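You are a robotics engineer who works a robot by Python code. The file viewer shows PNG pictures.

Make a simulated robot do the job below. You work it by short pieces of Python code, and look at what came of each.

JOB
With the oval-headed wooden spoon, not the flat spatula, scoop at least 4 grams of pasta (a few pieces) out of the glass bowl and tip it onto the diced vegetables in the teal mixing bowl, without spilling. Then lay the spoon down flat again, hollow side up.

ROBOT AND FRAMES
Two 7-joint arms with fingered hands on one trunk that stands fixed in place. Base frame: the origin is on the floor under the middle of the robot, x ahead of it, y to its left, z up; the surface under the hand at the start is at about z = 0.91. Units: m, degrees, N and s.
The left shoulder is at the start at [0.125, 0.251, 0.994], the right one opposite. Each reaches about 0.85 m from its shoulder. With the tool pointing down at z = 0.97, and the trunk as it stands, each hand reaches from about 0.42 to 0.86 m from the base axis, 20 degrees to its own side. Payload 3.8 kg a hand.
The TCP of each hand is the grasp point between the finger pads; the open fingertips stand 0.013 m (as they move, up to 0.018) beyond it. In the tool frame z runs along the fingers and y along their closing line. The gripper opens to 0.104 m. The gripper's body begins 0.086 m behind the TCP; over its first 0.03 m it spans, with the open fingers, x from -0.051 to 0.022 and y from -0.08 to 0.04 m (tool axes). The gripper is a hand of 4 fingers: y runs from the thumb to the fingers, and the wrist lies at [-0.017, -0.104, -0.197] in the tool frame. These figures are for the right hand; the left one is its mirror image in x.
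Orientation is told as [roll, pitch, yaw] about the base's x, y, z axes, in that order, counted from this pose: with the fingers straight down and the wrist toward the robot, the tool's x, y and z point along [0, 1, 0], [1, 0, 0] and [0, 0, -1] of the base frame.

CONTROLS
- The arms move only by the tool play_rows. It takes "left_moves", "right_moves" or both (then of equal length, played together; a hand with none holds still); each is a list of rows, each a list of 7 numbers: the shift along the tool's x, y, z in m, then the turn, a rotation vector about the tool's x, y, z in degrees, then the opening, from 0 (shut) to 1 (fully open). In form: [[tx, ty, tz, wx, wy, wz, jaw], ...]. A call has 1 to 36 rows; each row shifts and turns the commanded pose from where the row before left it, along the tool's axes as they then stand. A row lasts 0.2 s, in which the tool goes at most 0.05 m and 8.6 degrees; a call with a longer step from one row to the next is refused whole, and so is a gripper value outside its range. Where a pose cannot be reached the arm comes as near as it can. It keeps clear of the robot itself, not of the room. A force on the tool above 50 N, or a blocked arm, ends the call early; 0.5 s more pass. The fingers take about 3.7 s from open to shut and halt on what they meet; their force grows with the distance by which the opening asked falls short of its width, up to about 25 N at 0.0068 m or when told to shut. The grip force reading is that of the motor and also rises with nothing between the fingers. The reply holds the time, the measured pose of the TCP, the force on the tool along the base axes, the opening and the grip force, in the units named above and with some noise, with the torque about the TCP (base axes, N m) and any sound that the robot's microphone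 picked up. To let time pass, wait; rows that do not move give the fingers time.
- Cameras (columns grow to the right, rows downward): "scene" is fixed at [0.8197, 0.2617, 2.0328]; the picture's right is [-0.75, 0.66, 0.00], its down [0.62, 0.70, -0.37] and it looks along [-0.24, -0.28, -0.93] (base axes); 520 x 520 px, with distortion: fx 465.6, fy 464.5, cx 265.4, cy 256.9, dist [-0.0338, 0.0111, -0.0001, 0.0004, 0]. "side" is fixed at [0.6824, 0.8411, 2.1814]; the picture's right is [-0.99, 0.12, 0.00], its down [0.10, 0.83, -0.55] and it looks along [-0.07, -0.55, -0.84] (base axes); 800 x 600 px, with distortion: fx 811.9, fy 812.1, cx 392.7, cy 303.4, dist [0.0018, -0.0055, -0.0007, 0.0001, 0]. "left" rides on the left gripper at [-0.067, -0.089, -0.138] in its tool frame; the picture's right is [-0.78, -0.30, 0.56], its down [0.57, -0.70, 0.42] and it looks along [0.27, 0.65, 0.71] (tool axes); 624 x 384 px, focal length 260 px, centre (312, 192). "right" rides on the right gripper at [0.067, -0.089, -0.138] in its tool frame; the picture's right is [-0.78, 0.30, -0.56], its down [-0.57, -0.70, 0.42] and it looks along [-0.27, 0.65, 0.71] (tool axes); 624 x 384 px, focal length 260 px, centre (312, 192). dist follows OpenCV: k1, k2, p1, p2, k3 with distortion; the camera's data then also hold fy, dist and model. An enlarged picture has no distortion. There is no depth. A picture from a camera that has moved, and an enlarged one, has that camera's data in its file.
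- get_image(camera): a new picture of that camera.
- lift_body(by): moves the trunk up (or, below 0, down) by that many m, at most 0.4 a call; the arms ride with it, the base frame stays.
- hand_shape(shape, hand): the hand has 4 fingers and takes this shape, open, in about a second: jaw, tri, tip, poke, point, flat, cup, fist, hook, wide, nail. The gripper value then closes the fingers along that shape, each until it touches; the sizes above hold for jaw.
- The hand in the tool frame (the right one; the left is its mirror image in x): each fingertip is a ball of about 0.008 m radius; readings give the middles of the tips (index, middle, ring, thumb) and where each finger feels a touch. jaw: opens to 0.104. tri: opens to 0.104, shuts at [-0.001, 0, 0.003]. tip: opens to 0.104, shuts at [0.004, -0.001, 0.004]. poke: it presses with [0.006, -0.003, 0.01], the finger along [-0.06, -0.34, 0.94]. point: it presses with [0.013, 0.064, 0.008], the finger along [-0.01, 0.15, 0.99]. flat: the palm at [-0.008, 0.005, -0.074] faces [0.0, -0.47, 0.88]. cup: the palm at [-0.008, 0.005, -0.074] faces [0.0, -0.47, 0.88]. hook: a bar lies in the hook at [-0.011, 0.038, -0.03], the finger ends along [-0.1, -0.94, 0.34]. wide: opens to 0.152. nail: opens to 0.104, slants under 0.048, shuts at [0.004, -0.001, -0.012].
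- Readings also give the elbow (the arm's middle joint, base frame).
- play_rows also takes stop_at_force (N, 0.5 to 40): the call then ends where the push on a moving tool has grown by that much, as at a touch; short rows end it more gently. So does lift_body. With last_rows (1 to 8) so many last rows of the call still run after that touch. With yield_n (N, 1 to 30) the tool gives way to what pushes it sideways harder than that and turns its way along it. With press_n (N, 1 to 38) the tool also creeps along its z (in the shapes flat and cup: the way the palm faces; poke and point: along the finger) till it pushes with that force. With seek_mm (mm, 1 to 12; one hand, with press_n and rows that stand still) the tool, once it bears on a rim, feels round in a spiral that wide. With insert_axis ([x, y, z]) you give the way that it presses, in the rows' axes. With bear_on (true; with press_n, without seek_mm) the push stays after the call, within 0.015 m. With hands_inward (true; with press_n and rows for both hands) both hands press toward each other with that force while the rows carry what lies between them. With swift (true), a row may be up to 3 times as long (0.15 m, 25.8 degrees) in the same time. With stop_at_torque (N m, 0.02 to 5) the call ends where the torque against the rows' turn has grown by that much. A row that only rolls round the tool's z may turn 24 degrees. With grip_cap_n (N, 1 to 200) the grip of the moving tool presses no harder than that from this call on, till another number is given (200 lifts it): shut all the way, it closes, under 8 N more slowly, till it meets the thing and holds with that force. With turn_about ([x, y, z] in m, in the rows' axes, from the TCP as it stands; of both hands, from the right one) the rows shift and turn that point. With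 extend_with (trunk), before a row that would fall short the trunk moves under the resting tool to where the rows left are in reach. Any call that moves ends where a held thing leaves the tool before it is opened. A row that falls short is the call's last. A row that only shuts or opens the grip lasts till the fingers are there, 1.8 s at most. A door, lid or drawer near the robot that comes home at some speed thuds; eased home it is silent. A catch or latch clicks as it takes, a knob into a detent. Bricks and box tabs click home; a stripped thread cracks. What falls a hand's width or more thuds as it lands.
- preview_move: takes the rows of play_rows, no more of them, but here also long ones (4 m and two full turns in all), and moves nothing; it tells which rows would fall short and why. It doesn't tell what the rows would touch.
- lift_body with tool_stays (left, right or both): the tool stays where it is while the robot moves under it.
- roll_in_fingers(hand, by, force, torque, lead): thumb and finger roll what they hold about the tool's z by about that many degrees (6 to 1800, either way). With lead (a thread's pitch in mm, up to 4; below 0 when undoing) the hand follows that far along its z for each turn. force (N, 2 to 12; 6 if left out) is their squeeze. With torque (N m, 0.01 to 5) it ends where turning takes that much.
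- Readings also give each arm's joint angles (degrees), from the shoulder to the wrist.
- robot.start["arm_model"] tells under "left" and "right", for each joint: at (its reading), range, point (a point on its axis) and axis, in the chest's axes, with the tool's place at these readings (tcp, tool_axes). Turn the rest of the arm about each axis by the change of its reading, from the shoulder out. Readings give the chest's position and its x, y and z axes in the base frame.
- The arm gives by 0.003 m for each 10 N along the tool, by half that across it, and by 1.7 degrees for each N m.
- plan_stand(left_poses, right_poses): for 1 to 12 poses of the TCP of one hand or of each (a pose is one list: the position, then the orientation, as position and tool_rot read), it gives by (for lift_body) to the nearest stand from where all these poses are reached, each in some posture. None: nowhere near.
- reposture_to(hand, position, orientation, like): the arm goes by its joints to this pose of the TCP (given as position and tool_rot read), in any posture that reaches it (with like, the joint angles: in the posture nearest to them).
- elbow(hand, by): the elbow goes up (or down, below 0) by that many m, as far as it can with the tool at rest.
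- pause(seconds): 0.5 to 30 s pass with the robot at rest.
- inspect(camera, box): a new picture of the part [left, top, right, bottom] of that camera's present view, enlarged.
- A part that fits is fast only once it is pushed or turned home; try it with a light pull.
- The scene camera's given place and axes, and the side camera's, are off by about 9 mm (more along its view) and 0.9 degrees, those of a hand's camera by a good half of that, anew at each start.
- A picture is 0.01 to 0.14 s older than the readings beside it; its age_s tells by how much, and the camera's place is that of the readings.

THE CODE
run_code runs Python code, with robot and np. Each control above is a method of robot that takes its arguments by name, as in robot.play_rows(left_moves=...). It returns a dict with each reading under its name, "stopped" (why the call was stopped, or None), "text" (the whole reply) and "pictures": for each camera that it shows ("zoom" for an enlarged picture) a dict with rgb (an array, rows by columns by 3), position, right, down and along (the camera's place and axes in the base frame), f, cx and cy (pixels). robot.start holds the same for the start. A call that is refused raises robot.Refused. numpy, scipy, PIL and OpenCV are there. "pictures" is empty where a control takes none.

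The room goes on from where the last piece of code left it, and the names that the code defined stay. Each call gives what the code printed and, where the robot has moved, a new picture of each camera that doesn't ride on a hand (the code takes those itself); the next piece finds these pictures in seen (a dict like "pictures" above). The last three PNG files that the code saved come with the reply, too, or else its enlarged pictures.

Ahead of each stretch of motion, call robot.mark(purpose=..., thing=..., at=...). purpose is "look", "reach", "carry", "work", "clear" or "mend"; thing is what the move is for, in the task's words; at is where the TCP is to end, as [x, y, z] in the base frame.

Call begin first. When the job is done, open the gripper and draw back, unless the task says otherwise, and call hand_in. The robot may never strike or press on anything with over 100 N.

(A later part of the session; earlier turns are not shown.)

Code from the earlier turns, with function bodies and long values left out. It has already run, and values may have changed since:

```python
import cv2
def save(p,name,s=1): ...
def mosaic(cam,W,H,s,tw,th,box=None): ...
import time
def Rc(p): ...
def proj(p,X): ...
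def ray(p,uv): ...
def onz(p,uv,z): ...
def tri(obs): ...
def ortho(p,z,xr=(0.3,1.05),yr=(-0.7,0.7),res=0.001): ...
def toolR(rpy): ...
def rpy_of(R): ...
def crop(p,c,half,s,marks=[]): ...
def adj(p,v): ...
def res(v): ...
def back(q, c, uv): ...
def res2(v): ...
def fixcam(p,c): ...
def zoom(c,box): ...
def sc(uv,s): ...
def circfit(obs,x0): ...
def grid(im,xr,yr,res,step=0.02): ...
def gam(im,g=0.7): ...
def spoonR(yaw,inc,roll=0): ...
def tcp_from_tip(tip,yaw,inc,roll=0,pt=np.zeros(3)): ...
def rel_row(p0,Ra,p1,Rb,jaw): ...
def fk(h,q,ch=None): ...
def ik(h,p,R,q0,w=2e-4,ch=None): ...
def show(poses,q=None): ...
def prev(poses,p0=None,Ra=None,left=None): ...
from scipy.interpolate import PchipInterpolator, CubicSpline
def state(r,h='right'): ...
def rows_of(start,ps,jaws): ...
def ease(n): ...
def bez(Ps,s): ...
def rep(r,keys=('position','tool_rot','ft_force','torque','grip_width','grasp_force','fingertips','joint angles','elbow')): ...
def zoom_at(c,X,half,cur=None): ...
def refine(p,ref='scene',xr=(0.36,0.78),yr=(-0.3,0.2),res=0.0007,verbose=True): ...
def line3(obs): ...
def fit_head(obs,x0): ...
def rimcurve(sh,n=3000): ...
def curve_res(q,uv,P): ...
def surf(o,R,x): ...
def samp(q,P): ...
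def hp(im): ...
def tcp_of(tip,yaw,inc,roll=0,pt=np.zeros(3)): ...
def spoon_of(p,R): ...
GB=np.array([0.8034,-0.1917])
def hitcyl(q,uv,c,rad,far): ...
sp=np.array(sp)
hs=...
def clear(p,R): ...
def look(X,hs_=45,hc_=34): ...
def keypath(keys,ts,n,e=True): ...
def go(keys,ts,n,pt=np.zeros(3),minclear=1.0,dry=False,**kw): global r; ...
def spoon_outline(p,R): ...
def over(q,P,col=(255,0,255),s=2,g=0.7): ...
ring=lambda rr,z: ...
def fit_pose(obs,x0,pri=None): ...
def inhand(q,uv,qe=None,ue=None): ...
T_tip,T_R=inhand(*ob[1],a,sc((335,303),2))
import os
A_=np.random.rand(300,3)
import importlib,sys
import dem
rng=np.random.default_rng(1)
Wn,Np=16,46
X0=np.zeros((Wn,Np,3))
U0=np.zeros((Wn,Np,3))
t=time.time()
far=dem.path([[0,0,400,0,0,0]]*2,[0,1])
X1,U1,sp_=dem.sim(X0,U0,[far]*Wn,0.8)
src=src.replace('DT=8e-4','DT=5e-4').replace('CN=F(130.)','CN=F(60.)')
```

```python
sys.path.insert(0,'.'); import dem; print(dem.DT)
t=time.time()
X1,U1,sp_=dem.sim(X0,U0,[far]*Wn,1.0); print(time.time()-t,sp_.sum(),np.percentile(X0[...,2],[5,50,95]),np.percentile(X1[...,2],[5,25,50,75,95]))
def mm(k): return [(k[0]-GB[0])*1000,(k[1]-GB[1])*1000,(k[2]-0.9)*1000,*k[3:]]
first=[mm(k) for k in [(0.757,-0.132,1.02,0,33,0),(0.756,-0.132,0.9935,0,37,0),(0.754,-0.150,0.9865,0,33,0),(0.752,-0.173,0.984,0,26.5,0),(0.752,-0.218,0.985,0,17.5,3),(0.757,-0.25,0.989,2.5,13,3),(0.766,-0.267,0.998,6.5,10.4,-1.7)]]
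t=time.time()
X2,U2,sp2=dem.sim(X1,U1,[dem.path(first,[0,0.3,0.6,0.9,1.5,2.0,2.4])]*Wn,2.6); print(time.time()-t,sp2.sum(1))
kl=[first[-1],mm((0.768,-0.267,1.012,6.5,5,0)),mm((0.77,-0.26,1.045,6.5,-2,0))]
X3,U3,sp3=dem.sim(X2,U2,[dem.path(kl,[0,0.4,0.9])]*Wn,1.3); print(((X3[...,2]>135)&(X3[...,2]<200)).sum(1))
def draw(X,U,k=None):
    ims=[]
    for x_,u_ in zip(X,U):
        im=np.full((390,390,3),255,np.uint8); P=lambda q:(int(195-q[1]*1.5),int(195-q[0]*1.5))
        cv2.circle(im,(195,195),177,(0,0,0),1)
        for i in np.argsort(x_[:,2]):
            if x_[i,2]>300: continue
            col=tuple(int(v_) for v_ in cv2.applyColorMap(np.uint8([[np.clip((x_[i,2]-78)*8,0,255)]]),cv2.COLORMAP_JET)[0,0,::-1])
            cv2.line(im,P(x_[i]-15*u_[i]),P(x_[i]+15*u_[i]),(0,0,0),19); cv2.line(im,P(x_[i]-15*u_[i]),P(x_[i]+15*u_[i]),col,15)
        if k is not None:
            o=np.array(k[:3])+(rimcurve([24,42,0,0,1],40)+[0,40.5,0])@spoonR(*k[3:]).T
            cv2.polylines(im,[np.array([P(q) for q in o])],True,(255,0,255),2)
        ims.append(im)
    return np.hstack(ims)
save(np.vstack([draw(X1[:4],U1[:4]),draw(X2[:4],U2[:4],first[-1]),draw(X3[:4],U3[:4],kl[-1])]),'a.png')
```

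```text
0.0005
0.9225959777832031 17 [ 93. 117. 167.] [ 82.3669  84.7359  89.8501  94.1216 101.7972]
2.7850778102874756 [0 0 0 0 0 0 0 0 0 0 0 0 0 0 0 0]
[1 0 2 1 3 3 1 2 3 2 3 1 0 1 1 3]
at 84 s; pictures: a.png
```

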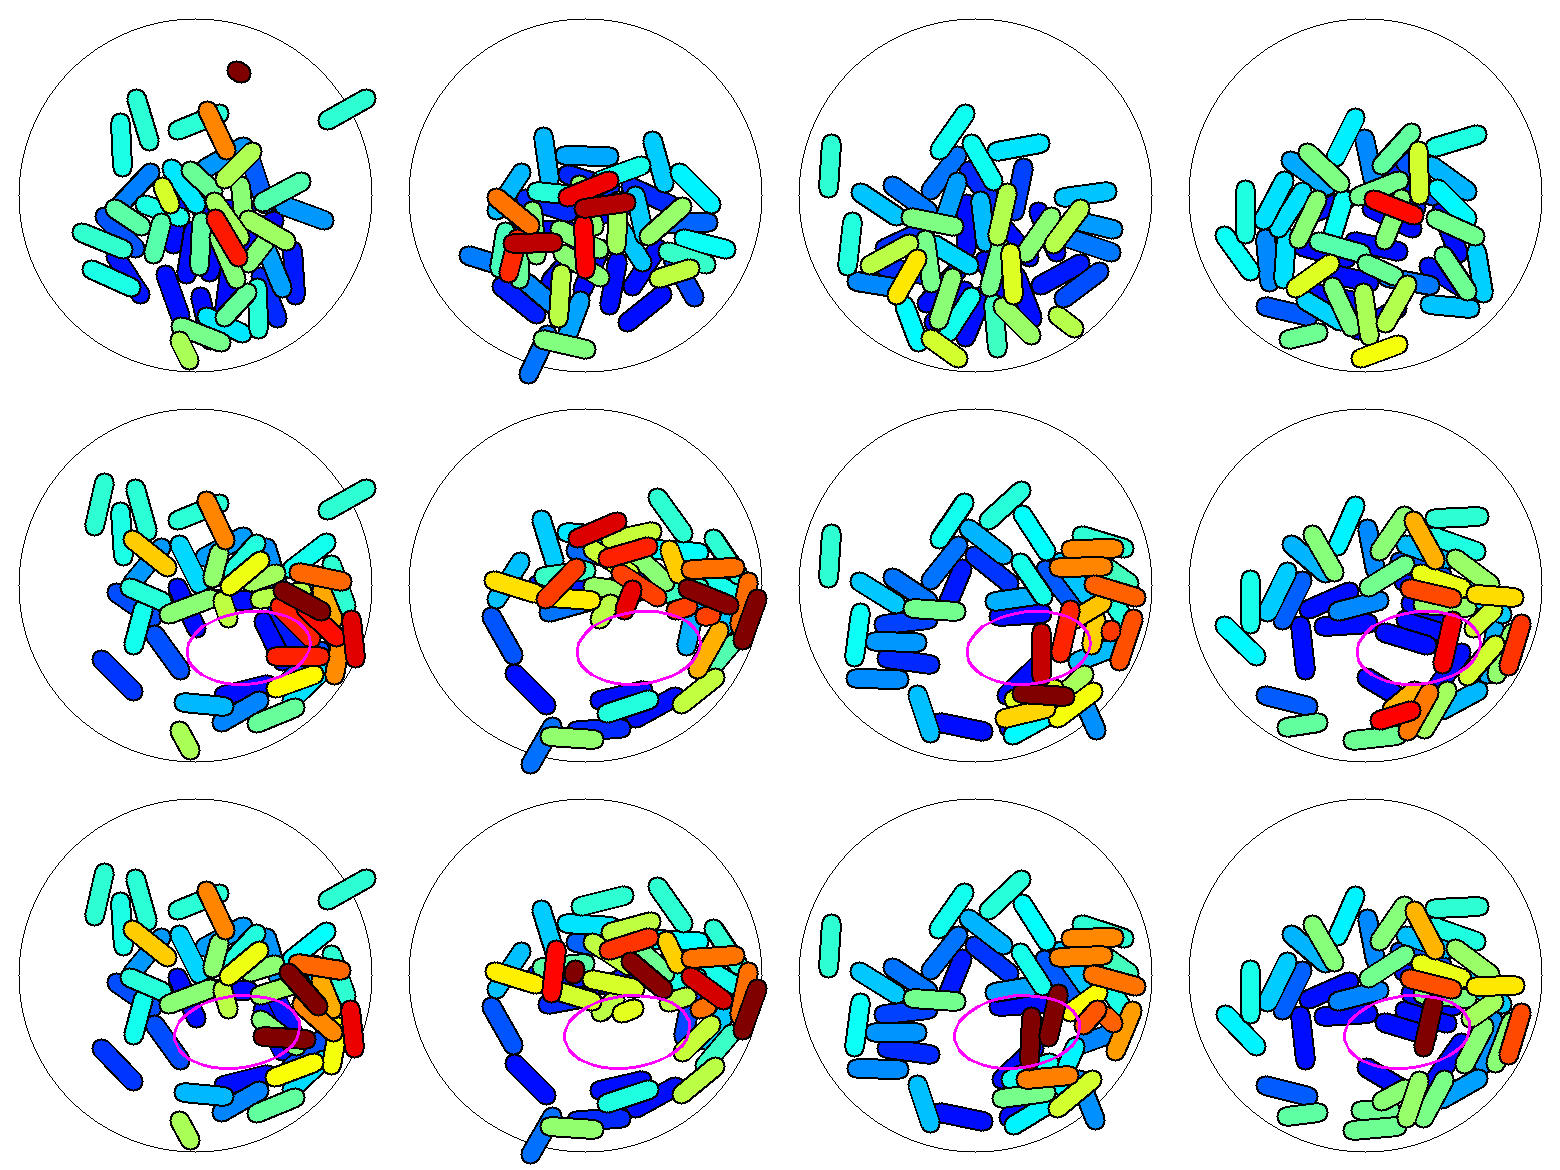

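```python
lay=[(385,965,615,915,2),(335,950,530,1080,2),(570,965,615,1170,2),(625,1055,812,1068,2),(690,985,905,935,2),(850,985,830,1140,1),(965,870,970,1080,2),(955,780,1110,915,2),(815,770,980,850,2),(620,780,810,895,1),(810,835,910,920,0),(470,680,490,895,2),(450,620,635,610,2),(465,535,610,548,2),(455,490,590,495,0),(460,420,605,450,1),(605,460,735,385,2),(730,445,785,650,2),(685,575,715,790,1),(800,655,760,820,1),(760,515,940,555,1),(760,590,900,605,0),(615,478,630,660,0),(665,675,540,840,0),(590,750,500,780,1),(570,660,510,740,0),(365,815,500,840,1),(620,815,570,900,1),(710,915,590,975,0),(900,640,1050,690,0),(1040,690,1010,790,0),(1130,645,1075,770,1),(1165,715,1110,860,1),(990,860,1040,990,0),(1060,770,1030,830,0),(870,960,940,1040,0),(870,1020,930,1070,0),(715,1050,780,1125,0),(700,1050,640,1125,0),(410,1050,565,1150,0),(255,905,320,1025,0),(310,910,370,1040,0),(400,850,390,930,0),(640,840,700,880,0),(710,930,790,900,0),(670,1000,750,1020,0),(510,970,560,1020,0)]
lay.sort(key=lambda l:l[4]); Np=len(lay); Wn=48
X0=np.zeros((Wn,Np,3)); U0=np.zeros((Wn,Np,3))
for w_ in range(Wn):
    for k,l in enumerate(lay):
        e1=np.array([0.93-l[1]*2e-4,-0.06-l[0]*2e-4]); e2=np.array([0.93-l[3]*2e-4,-0.06-l[2]*2e-4])
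        q_=((e1+e2)/2-GB)*1000+rng.normal(0,1.5,2); an=np.arctan2(*(e2-e1)[::-1])+rng.normal(0,0.1); uu=np.array([np.cos(an),np.sin(an),0])
        while max(np.linalg.norm(q_+15*uu[:2]),np.linalg.norm(q_-15*uu[:2]))>98: q_*=0.99
        z=max(dem.bed(*(q_+s_*uu[:2]))[0] for s_ in(-15,15))+6.2
        while k and np.min(np.linalg.norm((np.r_[q_,z]+dem.SS[:,None]*uu)[:,None]-(X0[w_,:k,None]+U0[w_,:k,None]*dem.SS[None,:,None]).reshape(-1,3)[None],axis=2))<12.3: z+=1.5
        X0[w_,k]=[*q_,z]; U0[w_,k]=uu
ns={}; exec(src.replace('v*=F(1-6*DT)','v*=F(1-70*DT)'),ns)
X1,U1,sp_=ns['sim'](X0,U0,[far]*Wn,1.0,mu=0.15,roll=0.03); print(sp_.sum(),np.percentile(X1[...,2],[5,25,50,75,95]))
X2,U2,sp2=dem.sim(X1,U1,[dem.path(first,[0,0.3,0.6,0.9,1.5,2.0,2.4])]*Wn,2.6,mu=0.55,mus=0.6); print(sp2.sum(1))
X3,U3,sp3=dem.sim(X2,U2,[dem.path(kl,[0,0.4,0.9])]*Wn,1.3,mu=0.55,mus=0.6); n3=((X3[...,2]>135)&(X3[...,2]<200)).sum(1); print(n3)
save(np.vstack([draw(X1[:4],U1[:4]),draw(X2[:4],U2[:4],first[-1]),draw(X2[4:8],U2[4:8],first[-1])]),'a.png')
a2=zoom('right',[310,280,480,384]); save(gam(a2['rgb'],0.5),'b.png',2)
b2=zoom_at('side',[0.745,-0.16,0.98],30); save(gam(b2['rgb'],0.5),'c.png',1.5)
```

```text
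0 [82.3762 82.6927 88.4619 92.6154 95.595 ]
[0 0 0 0 0 0 0 0 0 0 0 0 0 0 0 0 0 0 0 0 0 0 0 0 0 0 0 0 0 0 0 0 0 0 0 0 0 0 0 0 0 0 0 0 0 0 0 0]
[3 3 2 3 3 2 1 2 2 4 1 3 2 4 3 2 2 3 3 2 4 3 3 3 2 3 1 3 2 2 2 3 2 4 3 2 2 2 3 1 3 1 2 3 2 1 4 2]
at 88 s; pictures: a.png, b.png, c.png
```

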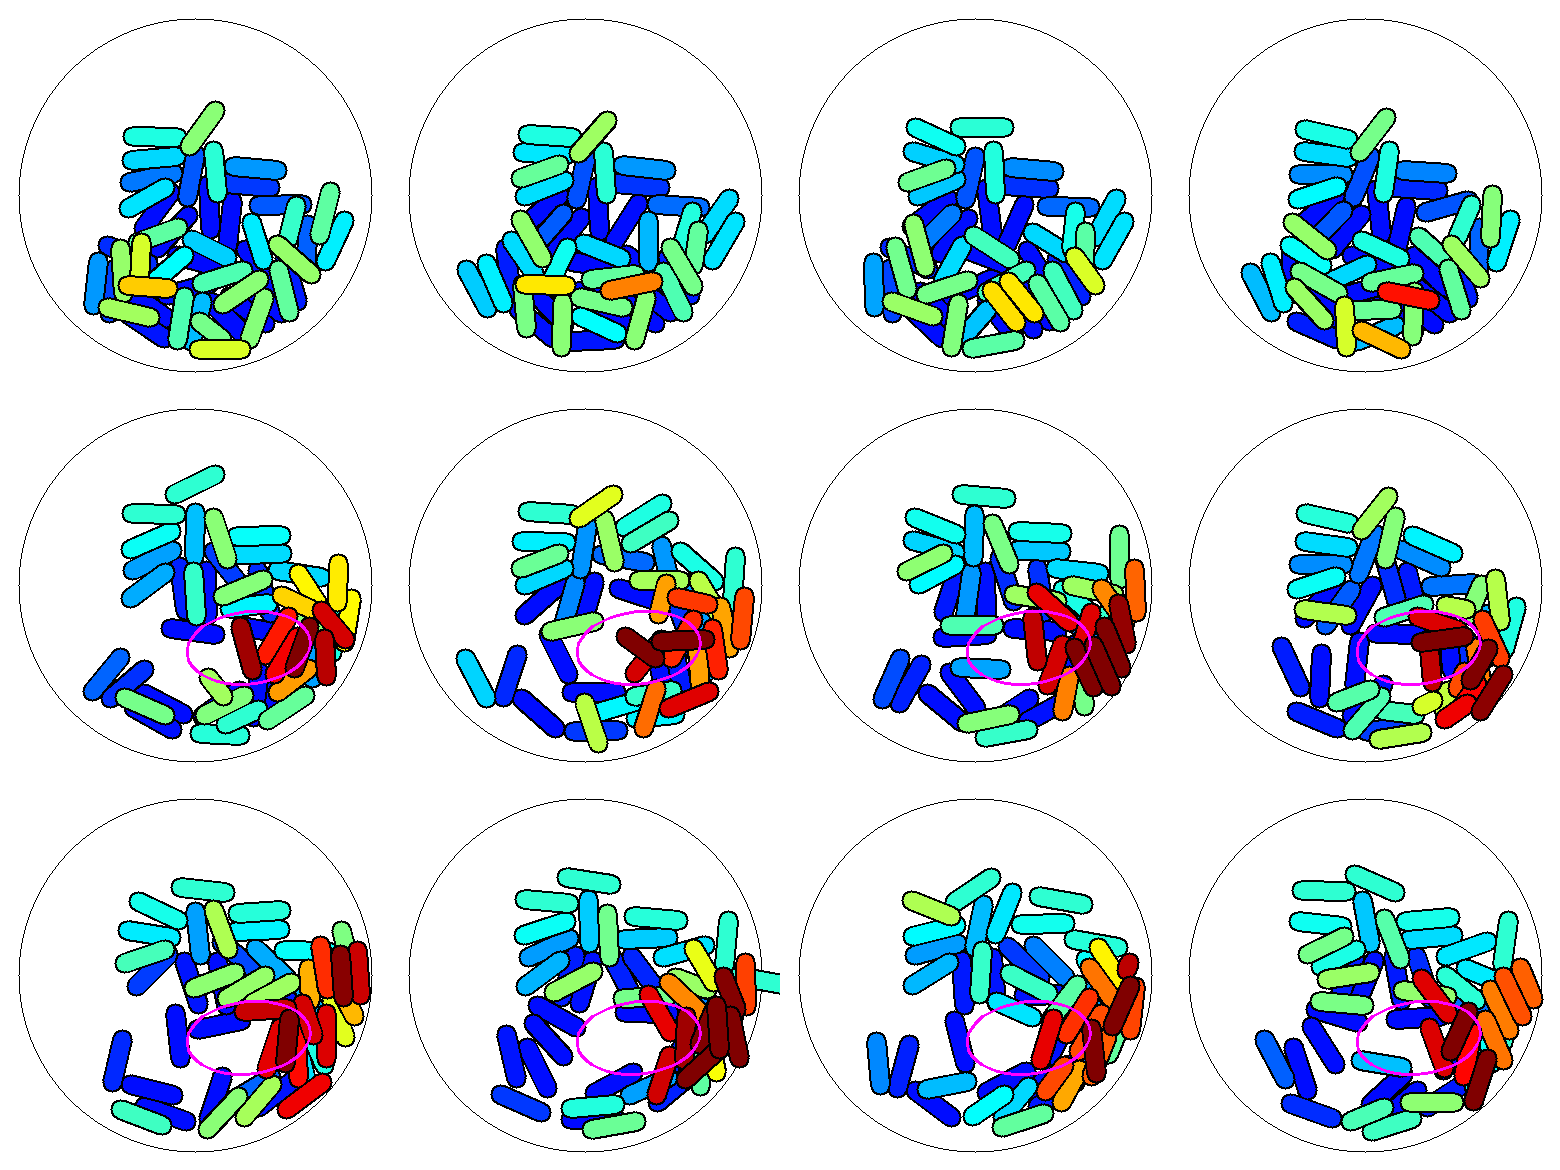

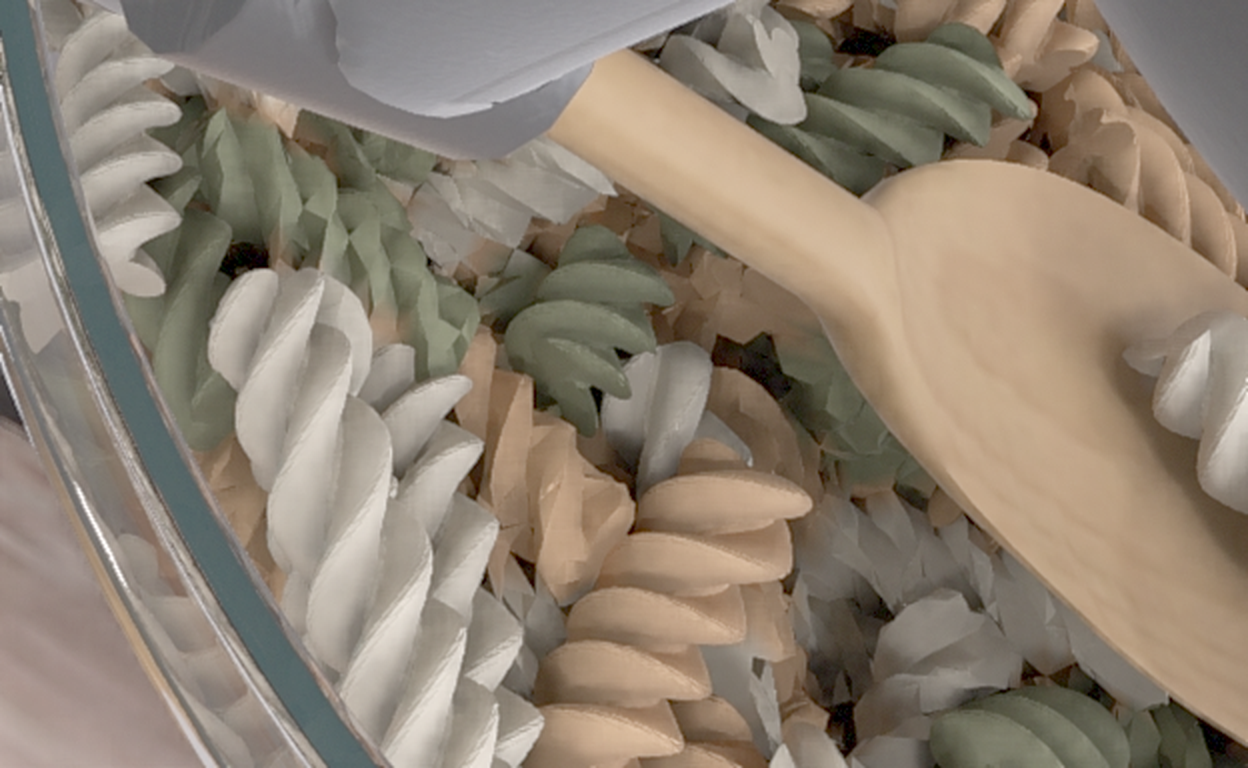

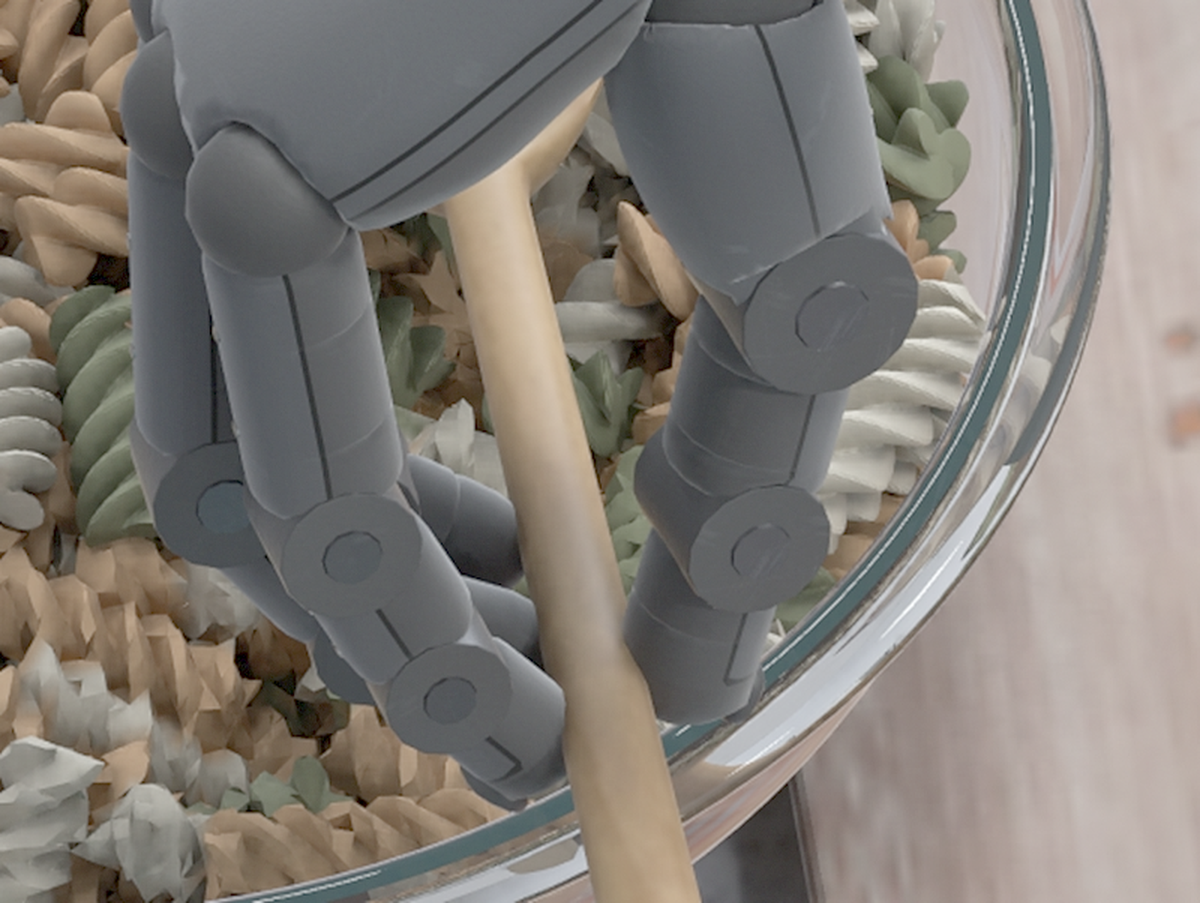

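```python
hs_s=((hs[:9,:3]-T_tip)@T_R)*1000; wr_s=((np.array([-0.017,-0.104,-0.197])-T_tip)@T_R)*1000
CP=np.vstack([sp[98::3,:3]*1000,sp[56:98,:3]*1000,hs_s]); CRd=np.r_[sp[98::3,3],sp[56:98,3],hs[:9,3]]*1000
HP=sp[:98,:3]*1000; SHm=np.array(mm((0.128,-0.25,0.994)))
def project(K,zmargin=1.0):
    K=K.copy()
    for it in range(14):
        R=dem.sR(K[:,3:]); P=K[:,None,:3]+np.einsum('tij,pj->tpi',R,HP)
        K[:,2]+=np.maximum(0,(dem.bed(P[...,0],P[...,1])[0]+2+zmargin-P[...,2]).max(1))
        Q=K[:,None,:3]+np.einsum('tij,pj->tpi',R,CP); dr=np.hypot(Q[...,0],Q[...,1])-121.5; need=CRd+5+2.5
        dz=np.where(np.abs(dr)<need,105+np.sqrt(np.maximum(need**2-dr**2,0))-Q[...,2],-1)
        da=np.degrees(np.maximum(dz/CP[:,1],0).max(1))
        if da.max()<0.2: break
        K[:,4]+=np.minimum(da,6)
    d=np.linalg.norm(K[:,:3]+R@wr_s-SHm,axis=1).max()
    wall=(np.hypot(P[...,0],P[...,1])-(103+(np.minimum(P[...,2],110)-84)*0.45))[P[...,2]<110]
    return K,max(0,d-603)/8+max(0,wall.max()+6 if len(wall) else 0)/4
def mkpath(k0,par,dts=0.5):
    ks=[np.array(k0,float)]+list(par.reshape(-1,6)); l=ks[-1]; ks.append(np.array([l[0],l[1],140,l[3],-2,0]))
    ts=np.arange(len(ks))*dts; td=np.linspace(0,ts[-1],6*(len(ks)-1)+1)
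    K,pen=project(PchipInterpolator(ts,np.array(ks))(td)); K[0]=k0
    ln=np.linalg.norm(np.diff(K[:,:3],axis=0),axis=1).sum()+1.5*np.linalg.norm(np.diff(K[:,3:],axis=0),axis=1).sum()
    return K,td,pen+ln/1200
def evaluate(k0,pars,Xs,Us,**kw):
    ps_=[mkpath(k0,p_) for p_ in pars]
    X,U,s_=dem.sim(Xs,Us,[dem.path(K,td) for K,td,_ in ps_],ps_[0][1][-1]+0.3,**kw)
    n_=((X[...,2]>132)&(X[...,2]<200)).sum(1); risk=((np.hypot(X[...,0],X[...,1])>111)&(X[...,2]>106)&(X[...,2]<132)).sum(1)
    return n_,s_.sum(1),risk,np.array([p_[2] for p_ in ps_]),X,U
def phys(): return dict(mu=rng.uniform(0.45,0.8),mus=rng.uniform(0.5,0.9),roll=rng.uniform(0.05,0.25),th=rng.uniform(1.6,2.4))
def cem(st,k0,Xp,Up,gens,pop=64):
    for g in range(gens):
        pars=st['m']+st['s']*rng.normal(size=(pop,len(st['m']))); i=rng.choice(rng.choice(len(Xp),4),pop)
        n_,s_,rk,pen,_,_=evaluate(k0,pars,Xp[i],Up[i],**phys()); scv=np.minimum(n_,6)-3*s_-1.0*rk-pen
        for j in np.unique(i): scv[i==j]-=scv[i==j].mean()
        el=np.argsort(-scv)[:16]; st['s']=0.8*st['s']+0.2*np.sqrt(((pars[el]-st['m'])**2).mean(0)); st['m']=0.3*st['m']+0.7*pars[el].mean(0); st['h'].append(round(float(n_.mean()),1))
okw=np.where((n3<=2)&((np.hypot(X2[...,0],X2[...,1])>111).sum(1)==0))[0]; print(len(okw))
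k0m=first[-1]; sg=np.array([8,8,5,7,5,10.])
fam={'A':[(-35,-62,86,8,16,-18),(-15,-62,84,15,17,-15),(5,-62,86,22,17,-8),(12,-62,100,25,9,0)],
'B':[(-20,-58,112,10,8,0),(38,-58,105,10,15,30),(28,-62,84,8,18,38),(-15,-62,80,0,18,38),(-50,-52,80,-10,18,22),(-58,-50,100,-12,9,0)],
'C':[(-36,-30,100,6,15,0),(-10,15,95,0,30,0),(-12,-10,80,-5,35,0),(-20,-50,81,-8,30,0),(-25,-70,88,-8,16,0),(-25,-72,105,-8,7,0)],
'D':[(-45,-35,85,12,20,0),(-40,-30,80,20,30,0),(-25,-52,81,25,28,0),(-12,-72,88,25,15,0),(-10,-74,104,25,7,0)]}
ST={k:dict(m=np.array(v_,float).ravel(),s=np.tile(sg,len(v_)),h=[]) for k,v_ in fam.items()}
t=time.time()
for k in ST:
    cem(ST[k],k0m,X2[okw],U2[okw],3); print(k,ST[k]['h'],time.time()-t)
```

```text
16
A [2.8, 1.8, 2.2] 19.535966396331787
B [2.4, 2.6, 2.9] 45.82983684539795
C [1.2, 1.3, 1.4] 72.74851989746094
D [1.0, 1.5, 2.0] 97.77046084403992
at 88 s; pictures: none, as the robot has not moved
```

```python
t=time.time()
for k in ST:
    cem(ST[k],k0m,X2[okw],U2[okw],8 if k in'AB' else 6); print(k,ST[k]['h'],time.time()-t); print(np.round(ST[k]['m'].reshape(-1,6)))
```

```text
A [2.8, 1.8, 2.2, 2.8, 1.2, 1.7, 2.4, 1.8, 1.8, 2.3, 2.0] 59.182814598083496
[[-35. -58.  86.  19.  10.   1.]
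 [-16. -62.  85.  15.  15.   6.]
 [ -2. -70.  86.  20.  11.   3.]
 [  4. -58.  99.  28.   8.   3.]]
B [2.4, 2.6, 2.9, 2.9, 2.2, 2.5, 2.7, 3.3, 3.1, 2.9, 3.1] 132.46682167053223
[[-19. -61. 114.  12.   6.  11.]
 [ 35. -49. 105.  10.  18.  24.]
 [ 28. -61.  82.   2.  20.  38.]
 [ -5. -72.  82.  -3.  16.  41.]
 [-52. -55.  79.  -6.  17.  28.]
 [-68. -56. 101.  -3.   3.   6.]]
C [1.2, 1.3, 1.4, 1.6, 2.1, 1.5, 1.3, 1.6, 1.5] 181.83707976341248
[[-34. -36.  98.   9.  12.   7.]
 [ -9.  14.  94.   4.  30.  17.]
 [-15. -12.  83.  -4.  34.  15.]
 [-24. -52.  83.  -8.  30.  10.]
 [-26. -60.  85.  -5.  13.   7.]
 [-33. -73. 101.   5.   4.   7.]]
D [1.0, 1.5, 2.0, 1.6, 2.5, 2.0, 2.0, 2.2, 2.7] 224.77277731895447
[[-41. -43.  85.  10.  22.   0.]
 [-45. -34.  79.  16.  26.   6.]
 [-29. -58.  79.  25.  27.   7.]
 [-13. -74.  84.  25.  14.   9.]
 [-19. -74.  98.  29.   7.   2.]]
at 88 s; pictures: none, as the robot has not moved
```

```python
t=time.time()
for k in 'BD':
    cem(ST[k],k0m,X2[okw],U2[okw],14); print(k,ST[k]['h'][-14:],time.time()-t); print(np.round(ST[k]['m'].reshape(-1,6)))
def test(k0,par,Xp,Up,reps=3):
    out=[]
    for ph_ in [dict(mu=0.55,mus=0.6,roll=0.1,th=2.0),dict(mu=0.75,mus=0.85,roll=0.22,th=2.3),dict(mu=0.45,mus=0.8,roll=0.15,th=1.7)][:reps]:
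        n_,s_,rk,pen,X,U=evaluate(k0,[np.array(par,float).ravel()]*len(Xp),Xp,Up,**ph_); out.append((n_.mean(),s_.sum(),rk.sum(),pen[0]))
    return np.round(out,2).tolist()
for k in 'ABD': print(k,test(k0m,ST[k]['m'],X2[okw],U2[okw]))
print('lift',test(k0m,[(-30,-76,100,10,9,0),(-26,-76,110,12,4,0)],X2[okw],U2[okw]),time.time()-t)
```

```text
B [2.8, 3.5, 3.8, 3.4, 2.7, 2.9, 3.0, 2.9, 3.4, 3.6, 3.6, 3.8, 3.4, 3.9] 115.37134981155396
[[-23. -61. 118.  13.   7.  15.]
 [ 31. -40. 110.   8.  21.  21.]
 [ 33. -61.  81.  -1.  20.  38.]
 [ -6. -78.  78. -10.  13.  49.]
 [-58. -58.  74.  -5.  18.  28.]
 [-67. -57. 100.  -5.   3.   5.]]
D [2.5, 2.6, 2.3, 2.1, 3.1, 1.8, 2.7, 1.8, 2.2, 2.5, 2.5, 2.7, 2.0, 2.4] 225.1045002937317
[[-44. -47.  86.   5.  18.   6.]
 [-39. -40.  80.  15.  24.   2.]
 [-31. -64.  81.  20.  22.   6.]
 [-11. -68.  89.  25.  11.   4.]
 [-25. -78.  99.  30.   5.   5.]]
A [[2.12, 0.0, 1.0, 0.16], [2.0, 0.0, 1.0, 0.16], [2.25, 0.0, 0.0, 0.16]]
B [[3.75, 3.0, 4.0, 0.4], [4.31, 4.0, 7.0, 0.4], [3.25, 13.0, 3.0, 0.4]]
D [[2.5, 0.0, 2.0, 0.2], [2.31, 1.0, 4.0, 0.2], [2.31, 0.0, 4.0, 0.2]]
lift [[1.88, 0.0, 0.0, 0.06], [1.88, 0.0, 0.0, 0.06], [1.88, 0.0, 0.0, 0.06]] 262.43900752067566
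at 88 s; pictures: none, as the robot has not moved
```

```python
def cem(st,k0,Xp,Up,gens,pop=64):
    for g in range(gens):
        pars=st['m']+st['s']*rng.normal(size=(pop,len(st['m']))); i=rng.choice(rng.choice(len(Xp),4),pop)
        n_,s_,rk,pen,X,U=evaluate(k0,pars,Xp[i],Up[i],**phys())
        soft=(np.clip(np.hypot(X[...,0],X[...,1])-104,0,10)*(X[...,2]>100)*(X[...,2]<132)).sum(1)/8
        scv=np.minimum(n_,5)-6*s_-2.0*rk-pen-soft
        for j in np.unique(i): scv[i==j]-=np.median(scv[i==j])
        el=np.argsort(-scv)[:16]; st['s']=0.8*st['s']+0.2*np.sqrt(((pars[el]-st['m'])**2).mean(0)); st['m']=0.4*st['m']+0.6*pars[el].mean(0); st['h'].append((round(float(n_.mean()),1),int(s_.sum())))
t=time.time()
cands={'B2':[(-23,-58,116,10,6,8),(31,-45,108,4,20,28),(32,-58,81,0,20,42),(-6,-64,78,-4,17,48),(-40,-52,76,-6,18,34),(-50,-46,86,-7,14,10),(-52,-45,104,-7,5,0)],
'E':[(-23,-62,116,5,6,8),(22,-72,108,-10,14,35),(18,-82,84,-15,15,45),(-15,-75,78,-22,15,48),(-48,-48,76,-28,17,36),(-58,-34,84,-28,14,14),(-60,-32,104,-24,5,3)],
'B3':[(-23,-58,116,10,6,8),(31,-45,108,4,20,28),(32,-58,81,0,20,30),(-6,-64,78,-4,17,30),(-40,-52,76,-6,18,28),(-54,-46,84,-7,14,10),(-56,-45,104,-7,5,0)]}
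for k,v_ in cands.items(): print(k,test(k0m,v_,X2[okw],U2[okw]),time.time()-t)
for k in('B2','E'):
    ST[k]=dict(m=np.array(cands[k],float).ravel(),s=np.tile(sg*0.7,7),h=[])
    cem(ST[k],k0m,X2[okw],U2[okw],12); print(k,ST[k]['h'],time.time()-t); print(np.round(ST[k]['m'].reshape(-1,6))); print(test(k0m,ST[k]['m'],X2[okw],U2[okw]))
```

```text
B2 [[2.19, 0.0, 1.0, 0.36], [2.56, 0.0, 1.0, 0.36], [2.25, 0.0, 4.0, 0.36]] 12.993221282958984
E [[2.19, 1.0, 0.0, 5.48], [2.25, 2.0, 0.0, 5.48], [1.88, 0.0, 0.0, 5.48]] 26.35089612007141
B3 [[2.19, 1.0, 1.0, 0.33], [2.62, 0.0, 0.0, 0.33], [2.19, 0.0, 3.0, 0.33]] 39.63770318031311
B2 [(2.6, 1), (2.0, 2), (2.2, 8), (3.1, 3), (2.5, 1), (2.6, 0), (3.1, 5), (2.8, 4), (2.5, 4), (2.6, 6), (3.0, 9), (3.0, 7)] 147.92967772483826
[[-24. -58. 115.  14.   4.   7.]
 [ 33. -36. 109.   6.  21.  25.]
 [ 29. -60.  83.   4.  22.  43.]
 [-11. -63.  76. -10.  17.  56.]
 [-44. -53.  74.  -5.  14.  34.]
 [-65. -49.  87.  -9.  11.  10.]
 [-54. -49. 103.   1.   6.   4.]]
[[3.75, 1.0, 2.0, 0.42], [2.88, 2.0, 0.0, 0.42], [2.56, 0.0, 5.0, 0.42]]
E [(3.0, 4), (2.2, 1), (2.3, 4), (2.4, 2), (2.5, 1), (2.8, 4), (3.0, 10), (2.7, 7), (2.6, 7), (3.0, 3), (2.9, 5), (3.4, 4)] 259.04612922668457
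[[-25. -61. 117.   6.   4.   7.]
 [ 20. -63. 109.  -7.  16.  42.]
 [ 20. -83.  83. -16.  13.  43.]
 [-13. -77.  78. -21.  14.  45.]
 [-49. -51.  77. -27.  17.  29.]
 [-61. -34.  81. -27.  15.  18.]
 [-69. -35. 101.  -7.   4.   6.]]
[[3.12, 1.0, 3.0, 0.38], [3.19, 1.0, 1.0, 0.38], [2.44, 1.0, 5.0, 0.38]]
at 88 s; pictures: none, as the robot has not moved
```

```python
cur=[(615,640,810,735,105,106),(750,500,835,700,97,113),(840,480,880,660,99,108),(790,540,870,700,95,101),(765,640,900,730,103,98),(935,590,905,760,100,96),(985,580,940,720,95,90),(880,470,940,590,92,90),(935,770,770,880,104,95),(880,775,760,770,103,84),(790,820,660,820,108,88),(780,880,690,930,95,99),(570,535,750,555,95,90),(575,480,760,520,90,86),(560,450,700,425,86,87),(520,340,715,390,90,91),(450,290,560,450,91,93),(440,430,575,470,93,86),(700,450,850,520,86,87),(400,570,530,525,85,94),(230,470,410,470,90,92),(245,395,390,410,95,88),(240,335,365,340,91,88),(235,265,360,265,91,91),(360,265,510,255,92,91),(410,300,400,480,89,84),(500,470,540,600,83,83),(320,500,410,540,86,90),(640,900,500,980,92,90),(380,860,400,1010,84,86),(150,830,330,950,93,92),(190,930,330,1000,84,84),(40,800,120,930,90,88),(460,920,560,990,83,84),(800,600,880,740,86,85),(760,650,820,800,83,84),(860,640,880,790,88,88),(620,860,760,870,83,84),(560,620,720,640,83,83)]
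cur.sort(key=lambda l:l[4]+l[5]); Wn=32; Xc=np.zeros((Wn,len(cur),3)); Uc=Xc.copy()
for w_ in range(Wn):
    for k,l in enumerate(cur):
        e1=np.r_[(np.array([0.90-l[1]*2e-4,-0.10-l[0]*2e-4])-GB)*1000,l[4]]; e2=np.r_[(np.array([0.90-l[3]*2e-4,-0.10-l[2]*2e-4])-GB)*1000,l[5]]
        for e in(e1,e2): e[1]+=(e[2]-100)*0.48; e+=rng.normal(0,1.0,3)
        q_=(e1+e2)/2; uu=(e2-e1)/np.linalg.norm(e2-e1)
        while max(np.linalg.norm((q_+s_*uu)[:2])-((q_+s_*uu)[2]-84)*0.5 for s_ in(-15,15))>98.5: q_[:2]*=0.995
        Xc[w_,k]=q_; Uc[w_,k]=uu
k0m=mm((0.7665,-0.267,0.9975,6.5,10.4,-1.7))
ns2={}; exec(src.replace('v*=F(1-6*DT)','v*=F(1-900*DT)').replace('w*=F(1-10*DT)','w*=F(1-900*DT)'),ns2)
hold=[dem.path([k0m]*2,[0,1])]*Wn
Xd,Ud,_=ns2['sim'](Xc,Uc,hold,0.08,mu=0.05,mus=0.05); Xd,Ud,s_=ns['sim'](Xd,Ud,hold,0.5,mu=0.8,mus=0.8,roll=0.25); print(s_.sum())
save(np.vstack([draw(Xc[:4],Uc[:4],k0m),draw(Xd[:4],Ud[:4],k0m)]),'a.png')
t=time.time()
for nm,v_ in {'lift':[(-37,-76,104,6.5,8,0),(-37,-76,112,6.5,4,0)],'side':[(-25,-76,94,10,12,-8),(-10,-76,96,15,11,-5),(-6,-75,108,16,6,3)],'sidefwd':[(-25,-80,96,10,11,-8),(-12,-88,101,14,9,-3),(-10,-88,112,14,4,3)],'dip':[(-37,-66,85,7,16,-12),(-22,-72,86,12,15,-12),(-6,-78,92,18,12,-4),(-4,-78,106,18,6,3)]}.items():
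    print(nm,test(k0m,v_,Xd,Ud),time.time()-t)
ST['L']=dict(m=np.array([(-35,-70,90,7,14,-10),(-22,-74,90,12,14,-10),(-8,-80,95,17,11,-4),(-6,-80,107,17,6,3)],float).ravel(),s=np.tile(sg*0.9,4),h=[])
cem(ST['L'],k0m,Xd,Ud,28); print(ST['L']['h'],time.time()-t); print(np.round(ST['L']['m'].reshape(-1,6))); print(test(k0m,ST['L']['m'],Xd,Ud))
```

```text
0
lift [[2.0, 0.0, 0.0, 0.05], [2.0, 0.0, 0.0, 0.05], [2.0, 0.0, 0.0, 0.05]] 7.016140937805176
side [[1.56, 0.0, 0.0, 0.1], [1.31, 0.0, 0.0, 0.1], [1.75, 0.0, 0.0, 0.1]] 15.596939086914062
sidefwd [[2.03, 0.0, 0.0, 0.09], [1.75, 0.0, 3.0, 0.09], [1.97, 0.0, 0.0, 0.09]] 24.232987880706787
dip [[2.34, 0.0, 0.0, 1.4], [2.0, 0.0, 0.0, 1.4], [2.53, 0.0, 0.0, 1.4]] 34.821322441101074
[(2.0, 0), (1.7, 0), (1.9, 0), (2.3, 0), (2.0, 1), (2.3, 2), (2.5, 3), (2.3, 1), (2.2, 2), (2.6, 0), (2.3, 0), (2.3, 2), (3.0, 1), (2.2, 0), (2.3, 0), (3.5, 0), (2.7, 1), (2.7, 1), (2.9, 2), (3.3, 1), (3.1, 0), (2.6, 3), (3.0, 3), (3.4, 1), (3.2, 0), (3.5, 5), (3.7, 0), (3.5, 0)] 190.0637857913971
[[-29. -77.  86.  11.  -1.   2.]
 [-23. -79.  87.   8.   4.   2.]
 [ -9. -89.  92.  21.   8.   1.]
 [ -4. -97. 102.  16.   1.   6.]]
[[3.47, 1.0, 4.0, 0.13], [4.62, 0.0, 12.0, 0.13], [4.5, 1.0, 0.0, 0.13]]
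at 88 s; pictures: a.png
```

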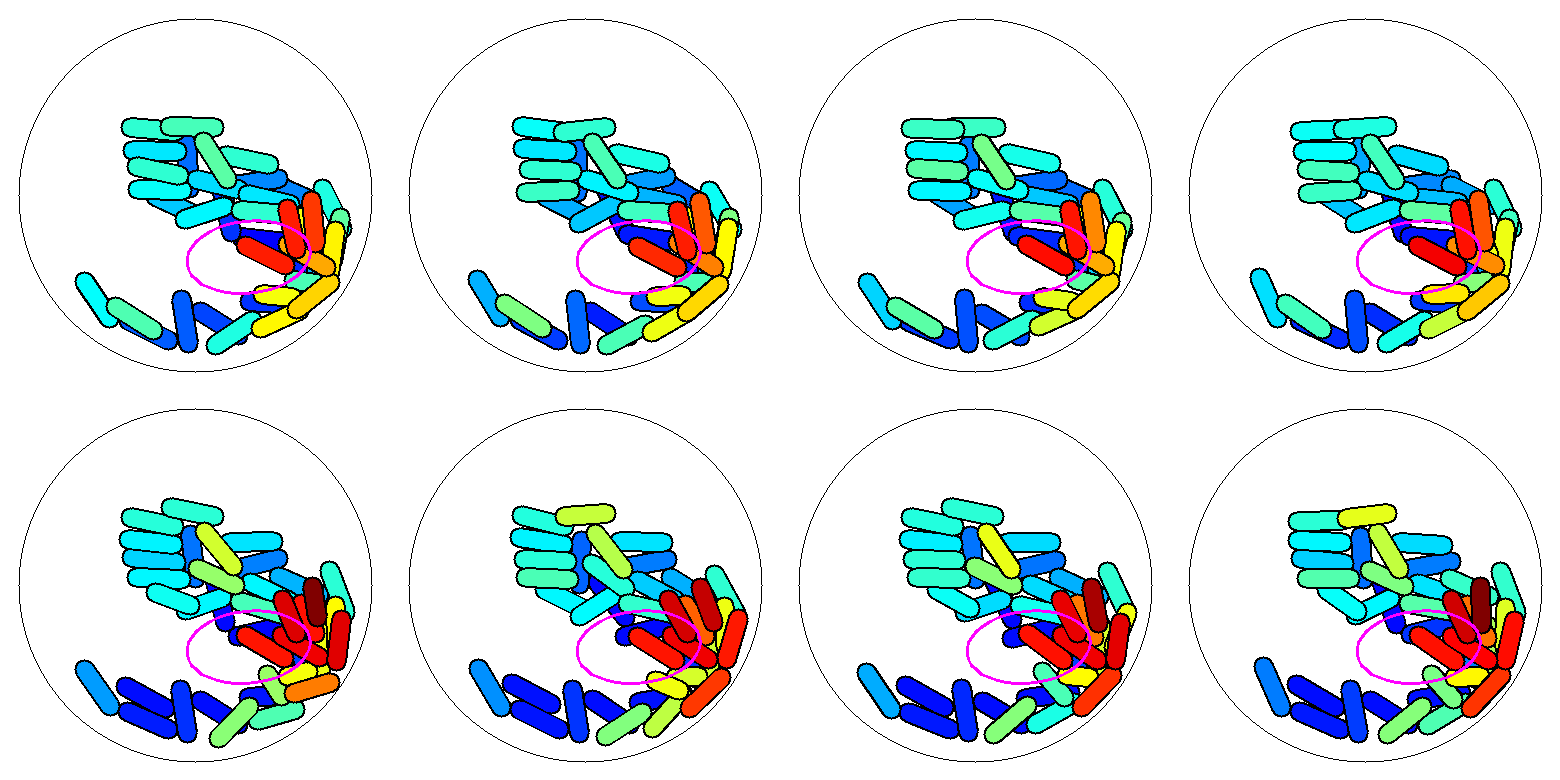

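```python
print(np.round(project(np.array([(-33,-73,88,8,0,0),(-26,-74,86.5,10,0,0),(-17,-76,88,13,0,0),(-9,-86,92,18,0,0),(-5,-92,101,17,0,4)],float))[0],1))
ps=go([(0.773,-0.265,0.989,8,13.8,-1),(0.780,-0.266,0.9875,10,14.3,0),(0.789,-0.268,0.989,13,13.8,0)],[1,2,3.2],9)
a,b,c=look([0.775,-0.25,1.0],45,30)
```

```text
[[-33.  -73.   89.    8.   12.6   0. ]
 [-26.  -74.   89.   10.   12.6   0. ]
 [-17.  -76.   89.   13.   12.5   0. ]
 [ -9.  -86.   92.   18.   10.9   0. ]
 [ -5.  -92.  101.   17.    5.8   4. ]]
clear [ 12.7 129.3   5.6 222.4]
rows 9 max step 0.0013 m 1.40 deg
every row is in reach
stopped None clock 93.4
clock: 93.4
right_position: [0.7471, -0.0965, 1.0285]
right_tool_rot: [21.5, -3.3, 15.3]
right_ft_force: [-0.2, -0.4, 0.5]
right_torque: [-0.03, -0.01, -0.03]
right_grip_width: 0.0052
right_grasp_force: 19.9
right_shape: jaw
right_fingertips: [[0.0076, 0.0109, 0.0043], [-0.0108, 0.0103, 0.0042], [-0.0299, 0.0087, 0.0004], [0.0001, -0.0126, 0.0031]]
right_touch: [[0.0081, 0.0061, 0.0047], [-0.0108, 0.0036, 0.0029], [-0.0298, 0.0025, 0.0001], [0.0, -0.006, 0.0025]]
right_joint angles: [122.4, 23.3, -77.9, 57.8, 95.4, -68.1, 28.1]
right_elbow: [0.4171, -0.352, 1.0836]
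right joints allow a turn about the tool's z of: [60.0, -40.0]
trunk travel left (down, up): [-0.149, 0.607]
chest position: [0.1105, 0.0016, 0.9974]
(array([ 0.7881, -0.2679,  0.9871]), array([12.7957, 13.7598, -0.0191]))
at 94 s; pictures: scene, side, a.png, b.png, c.png
```

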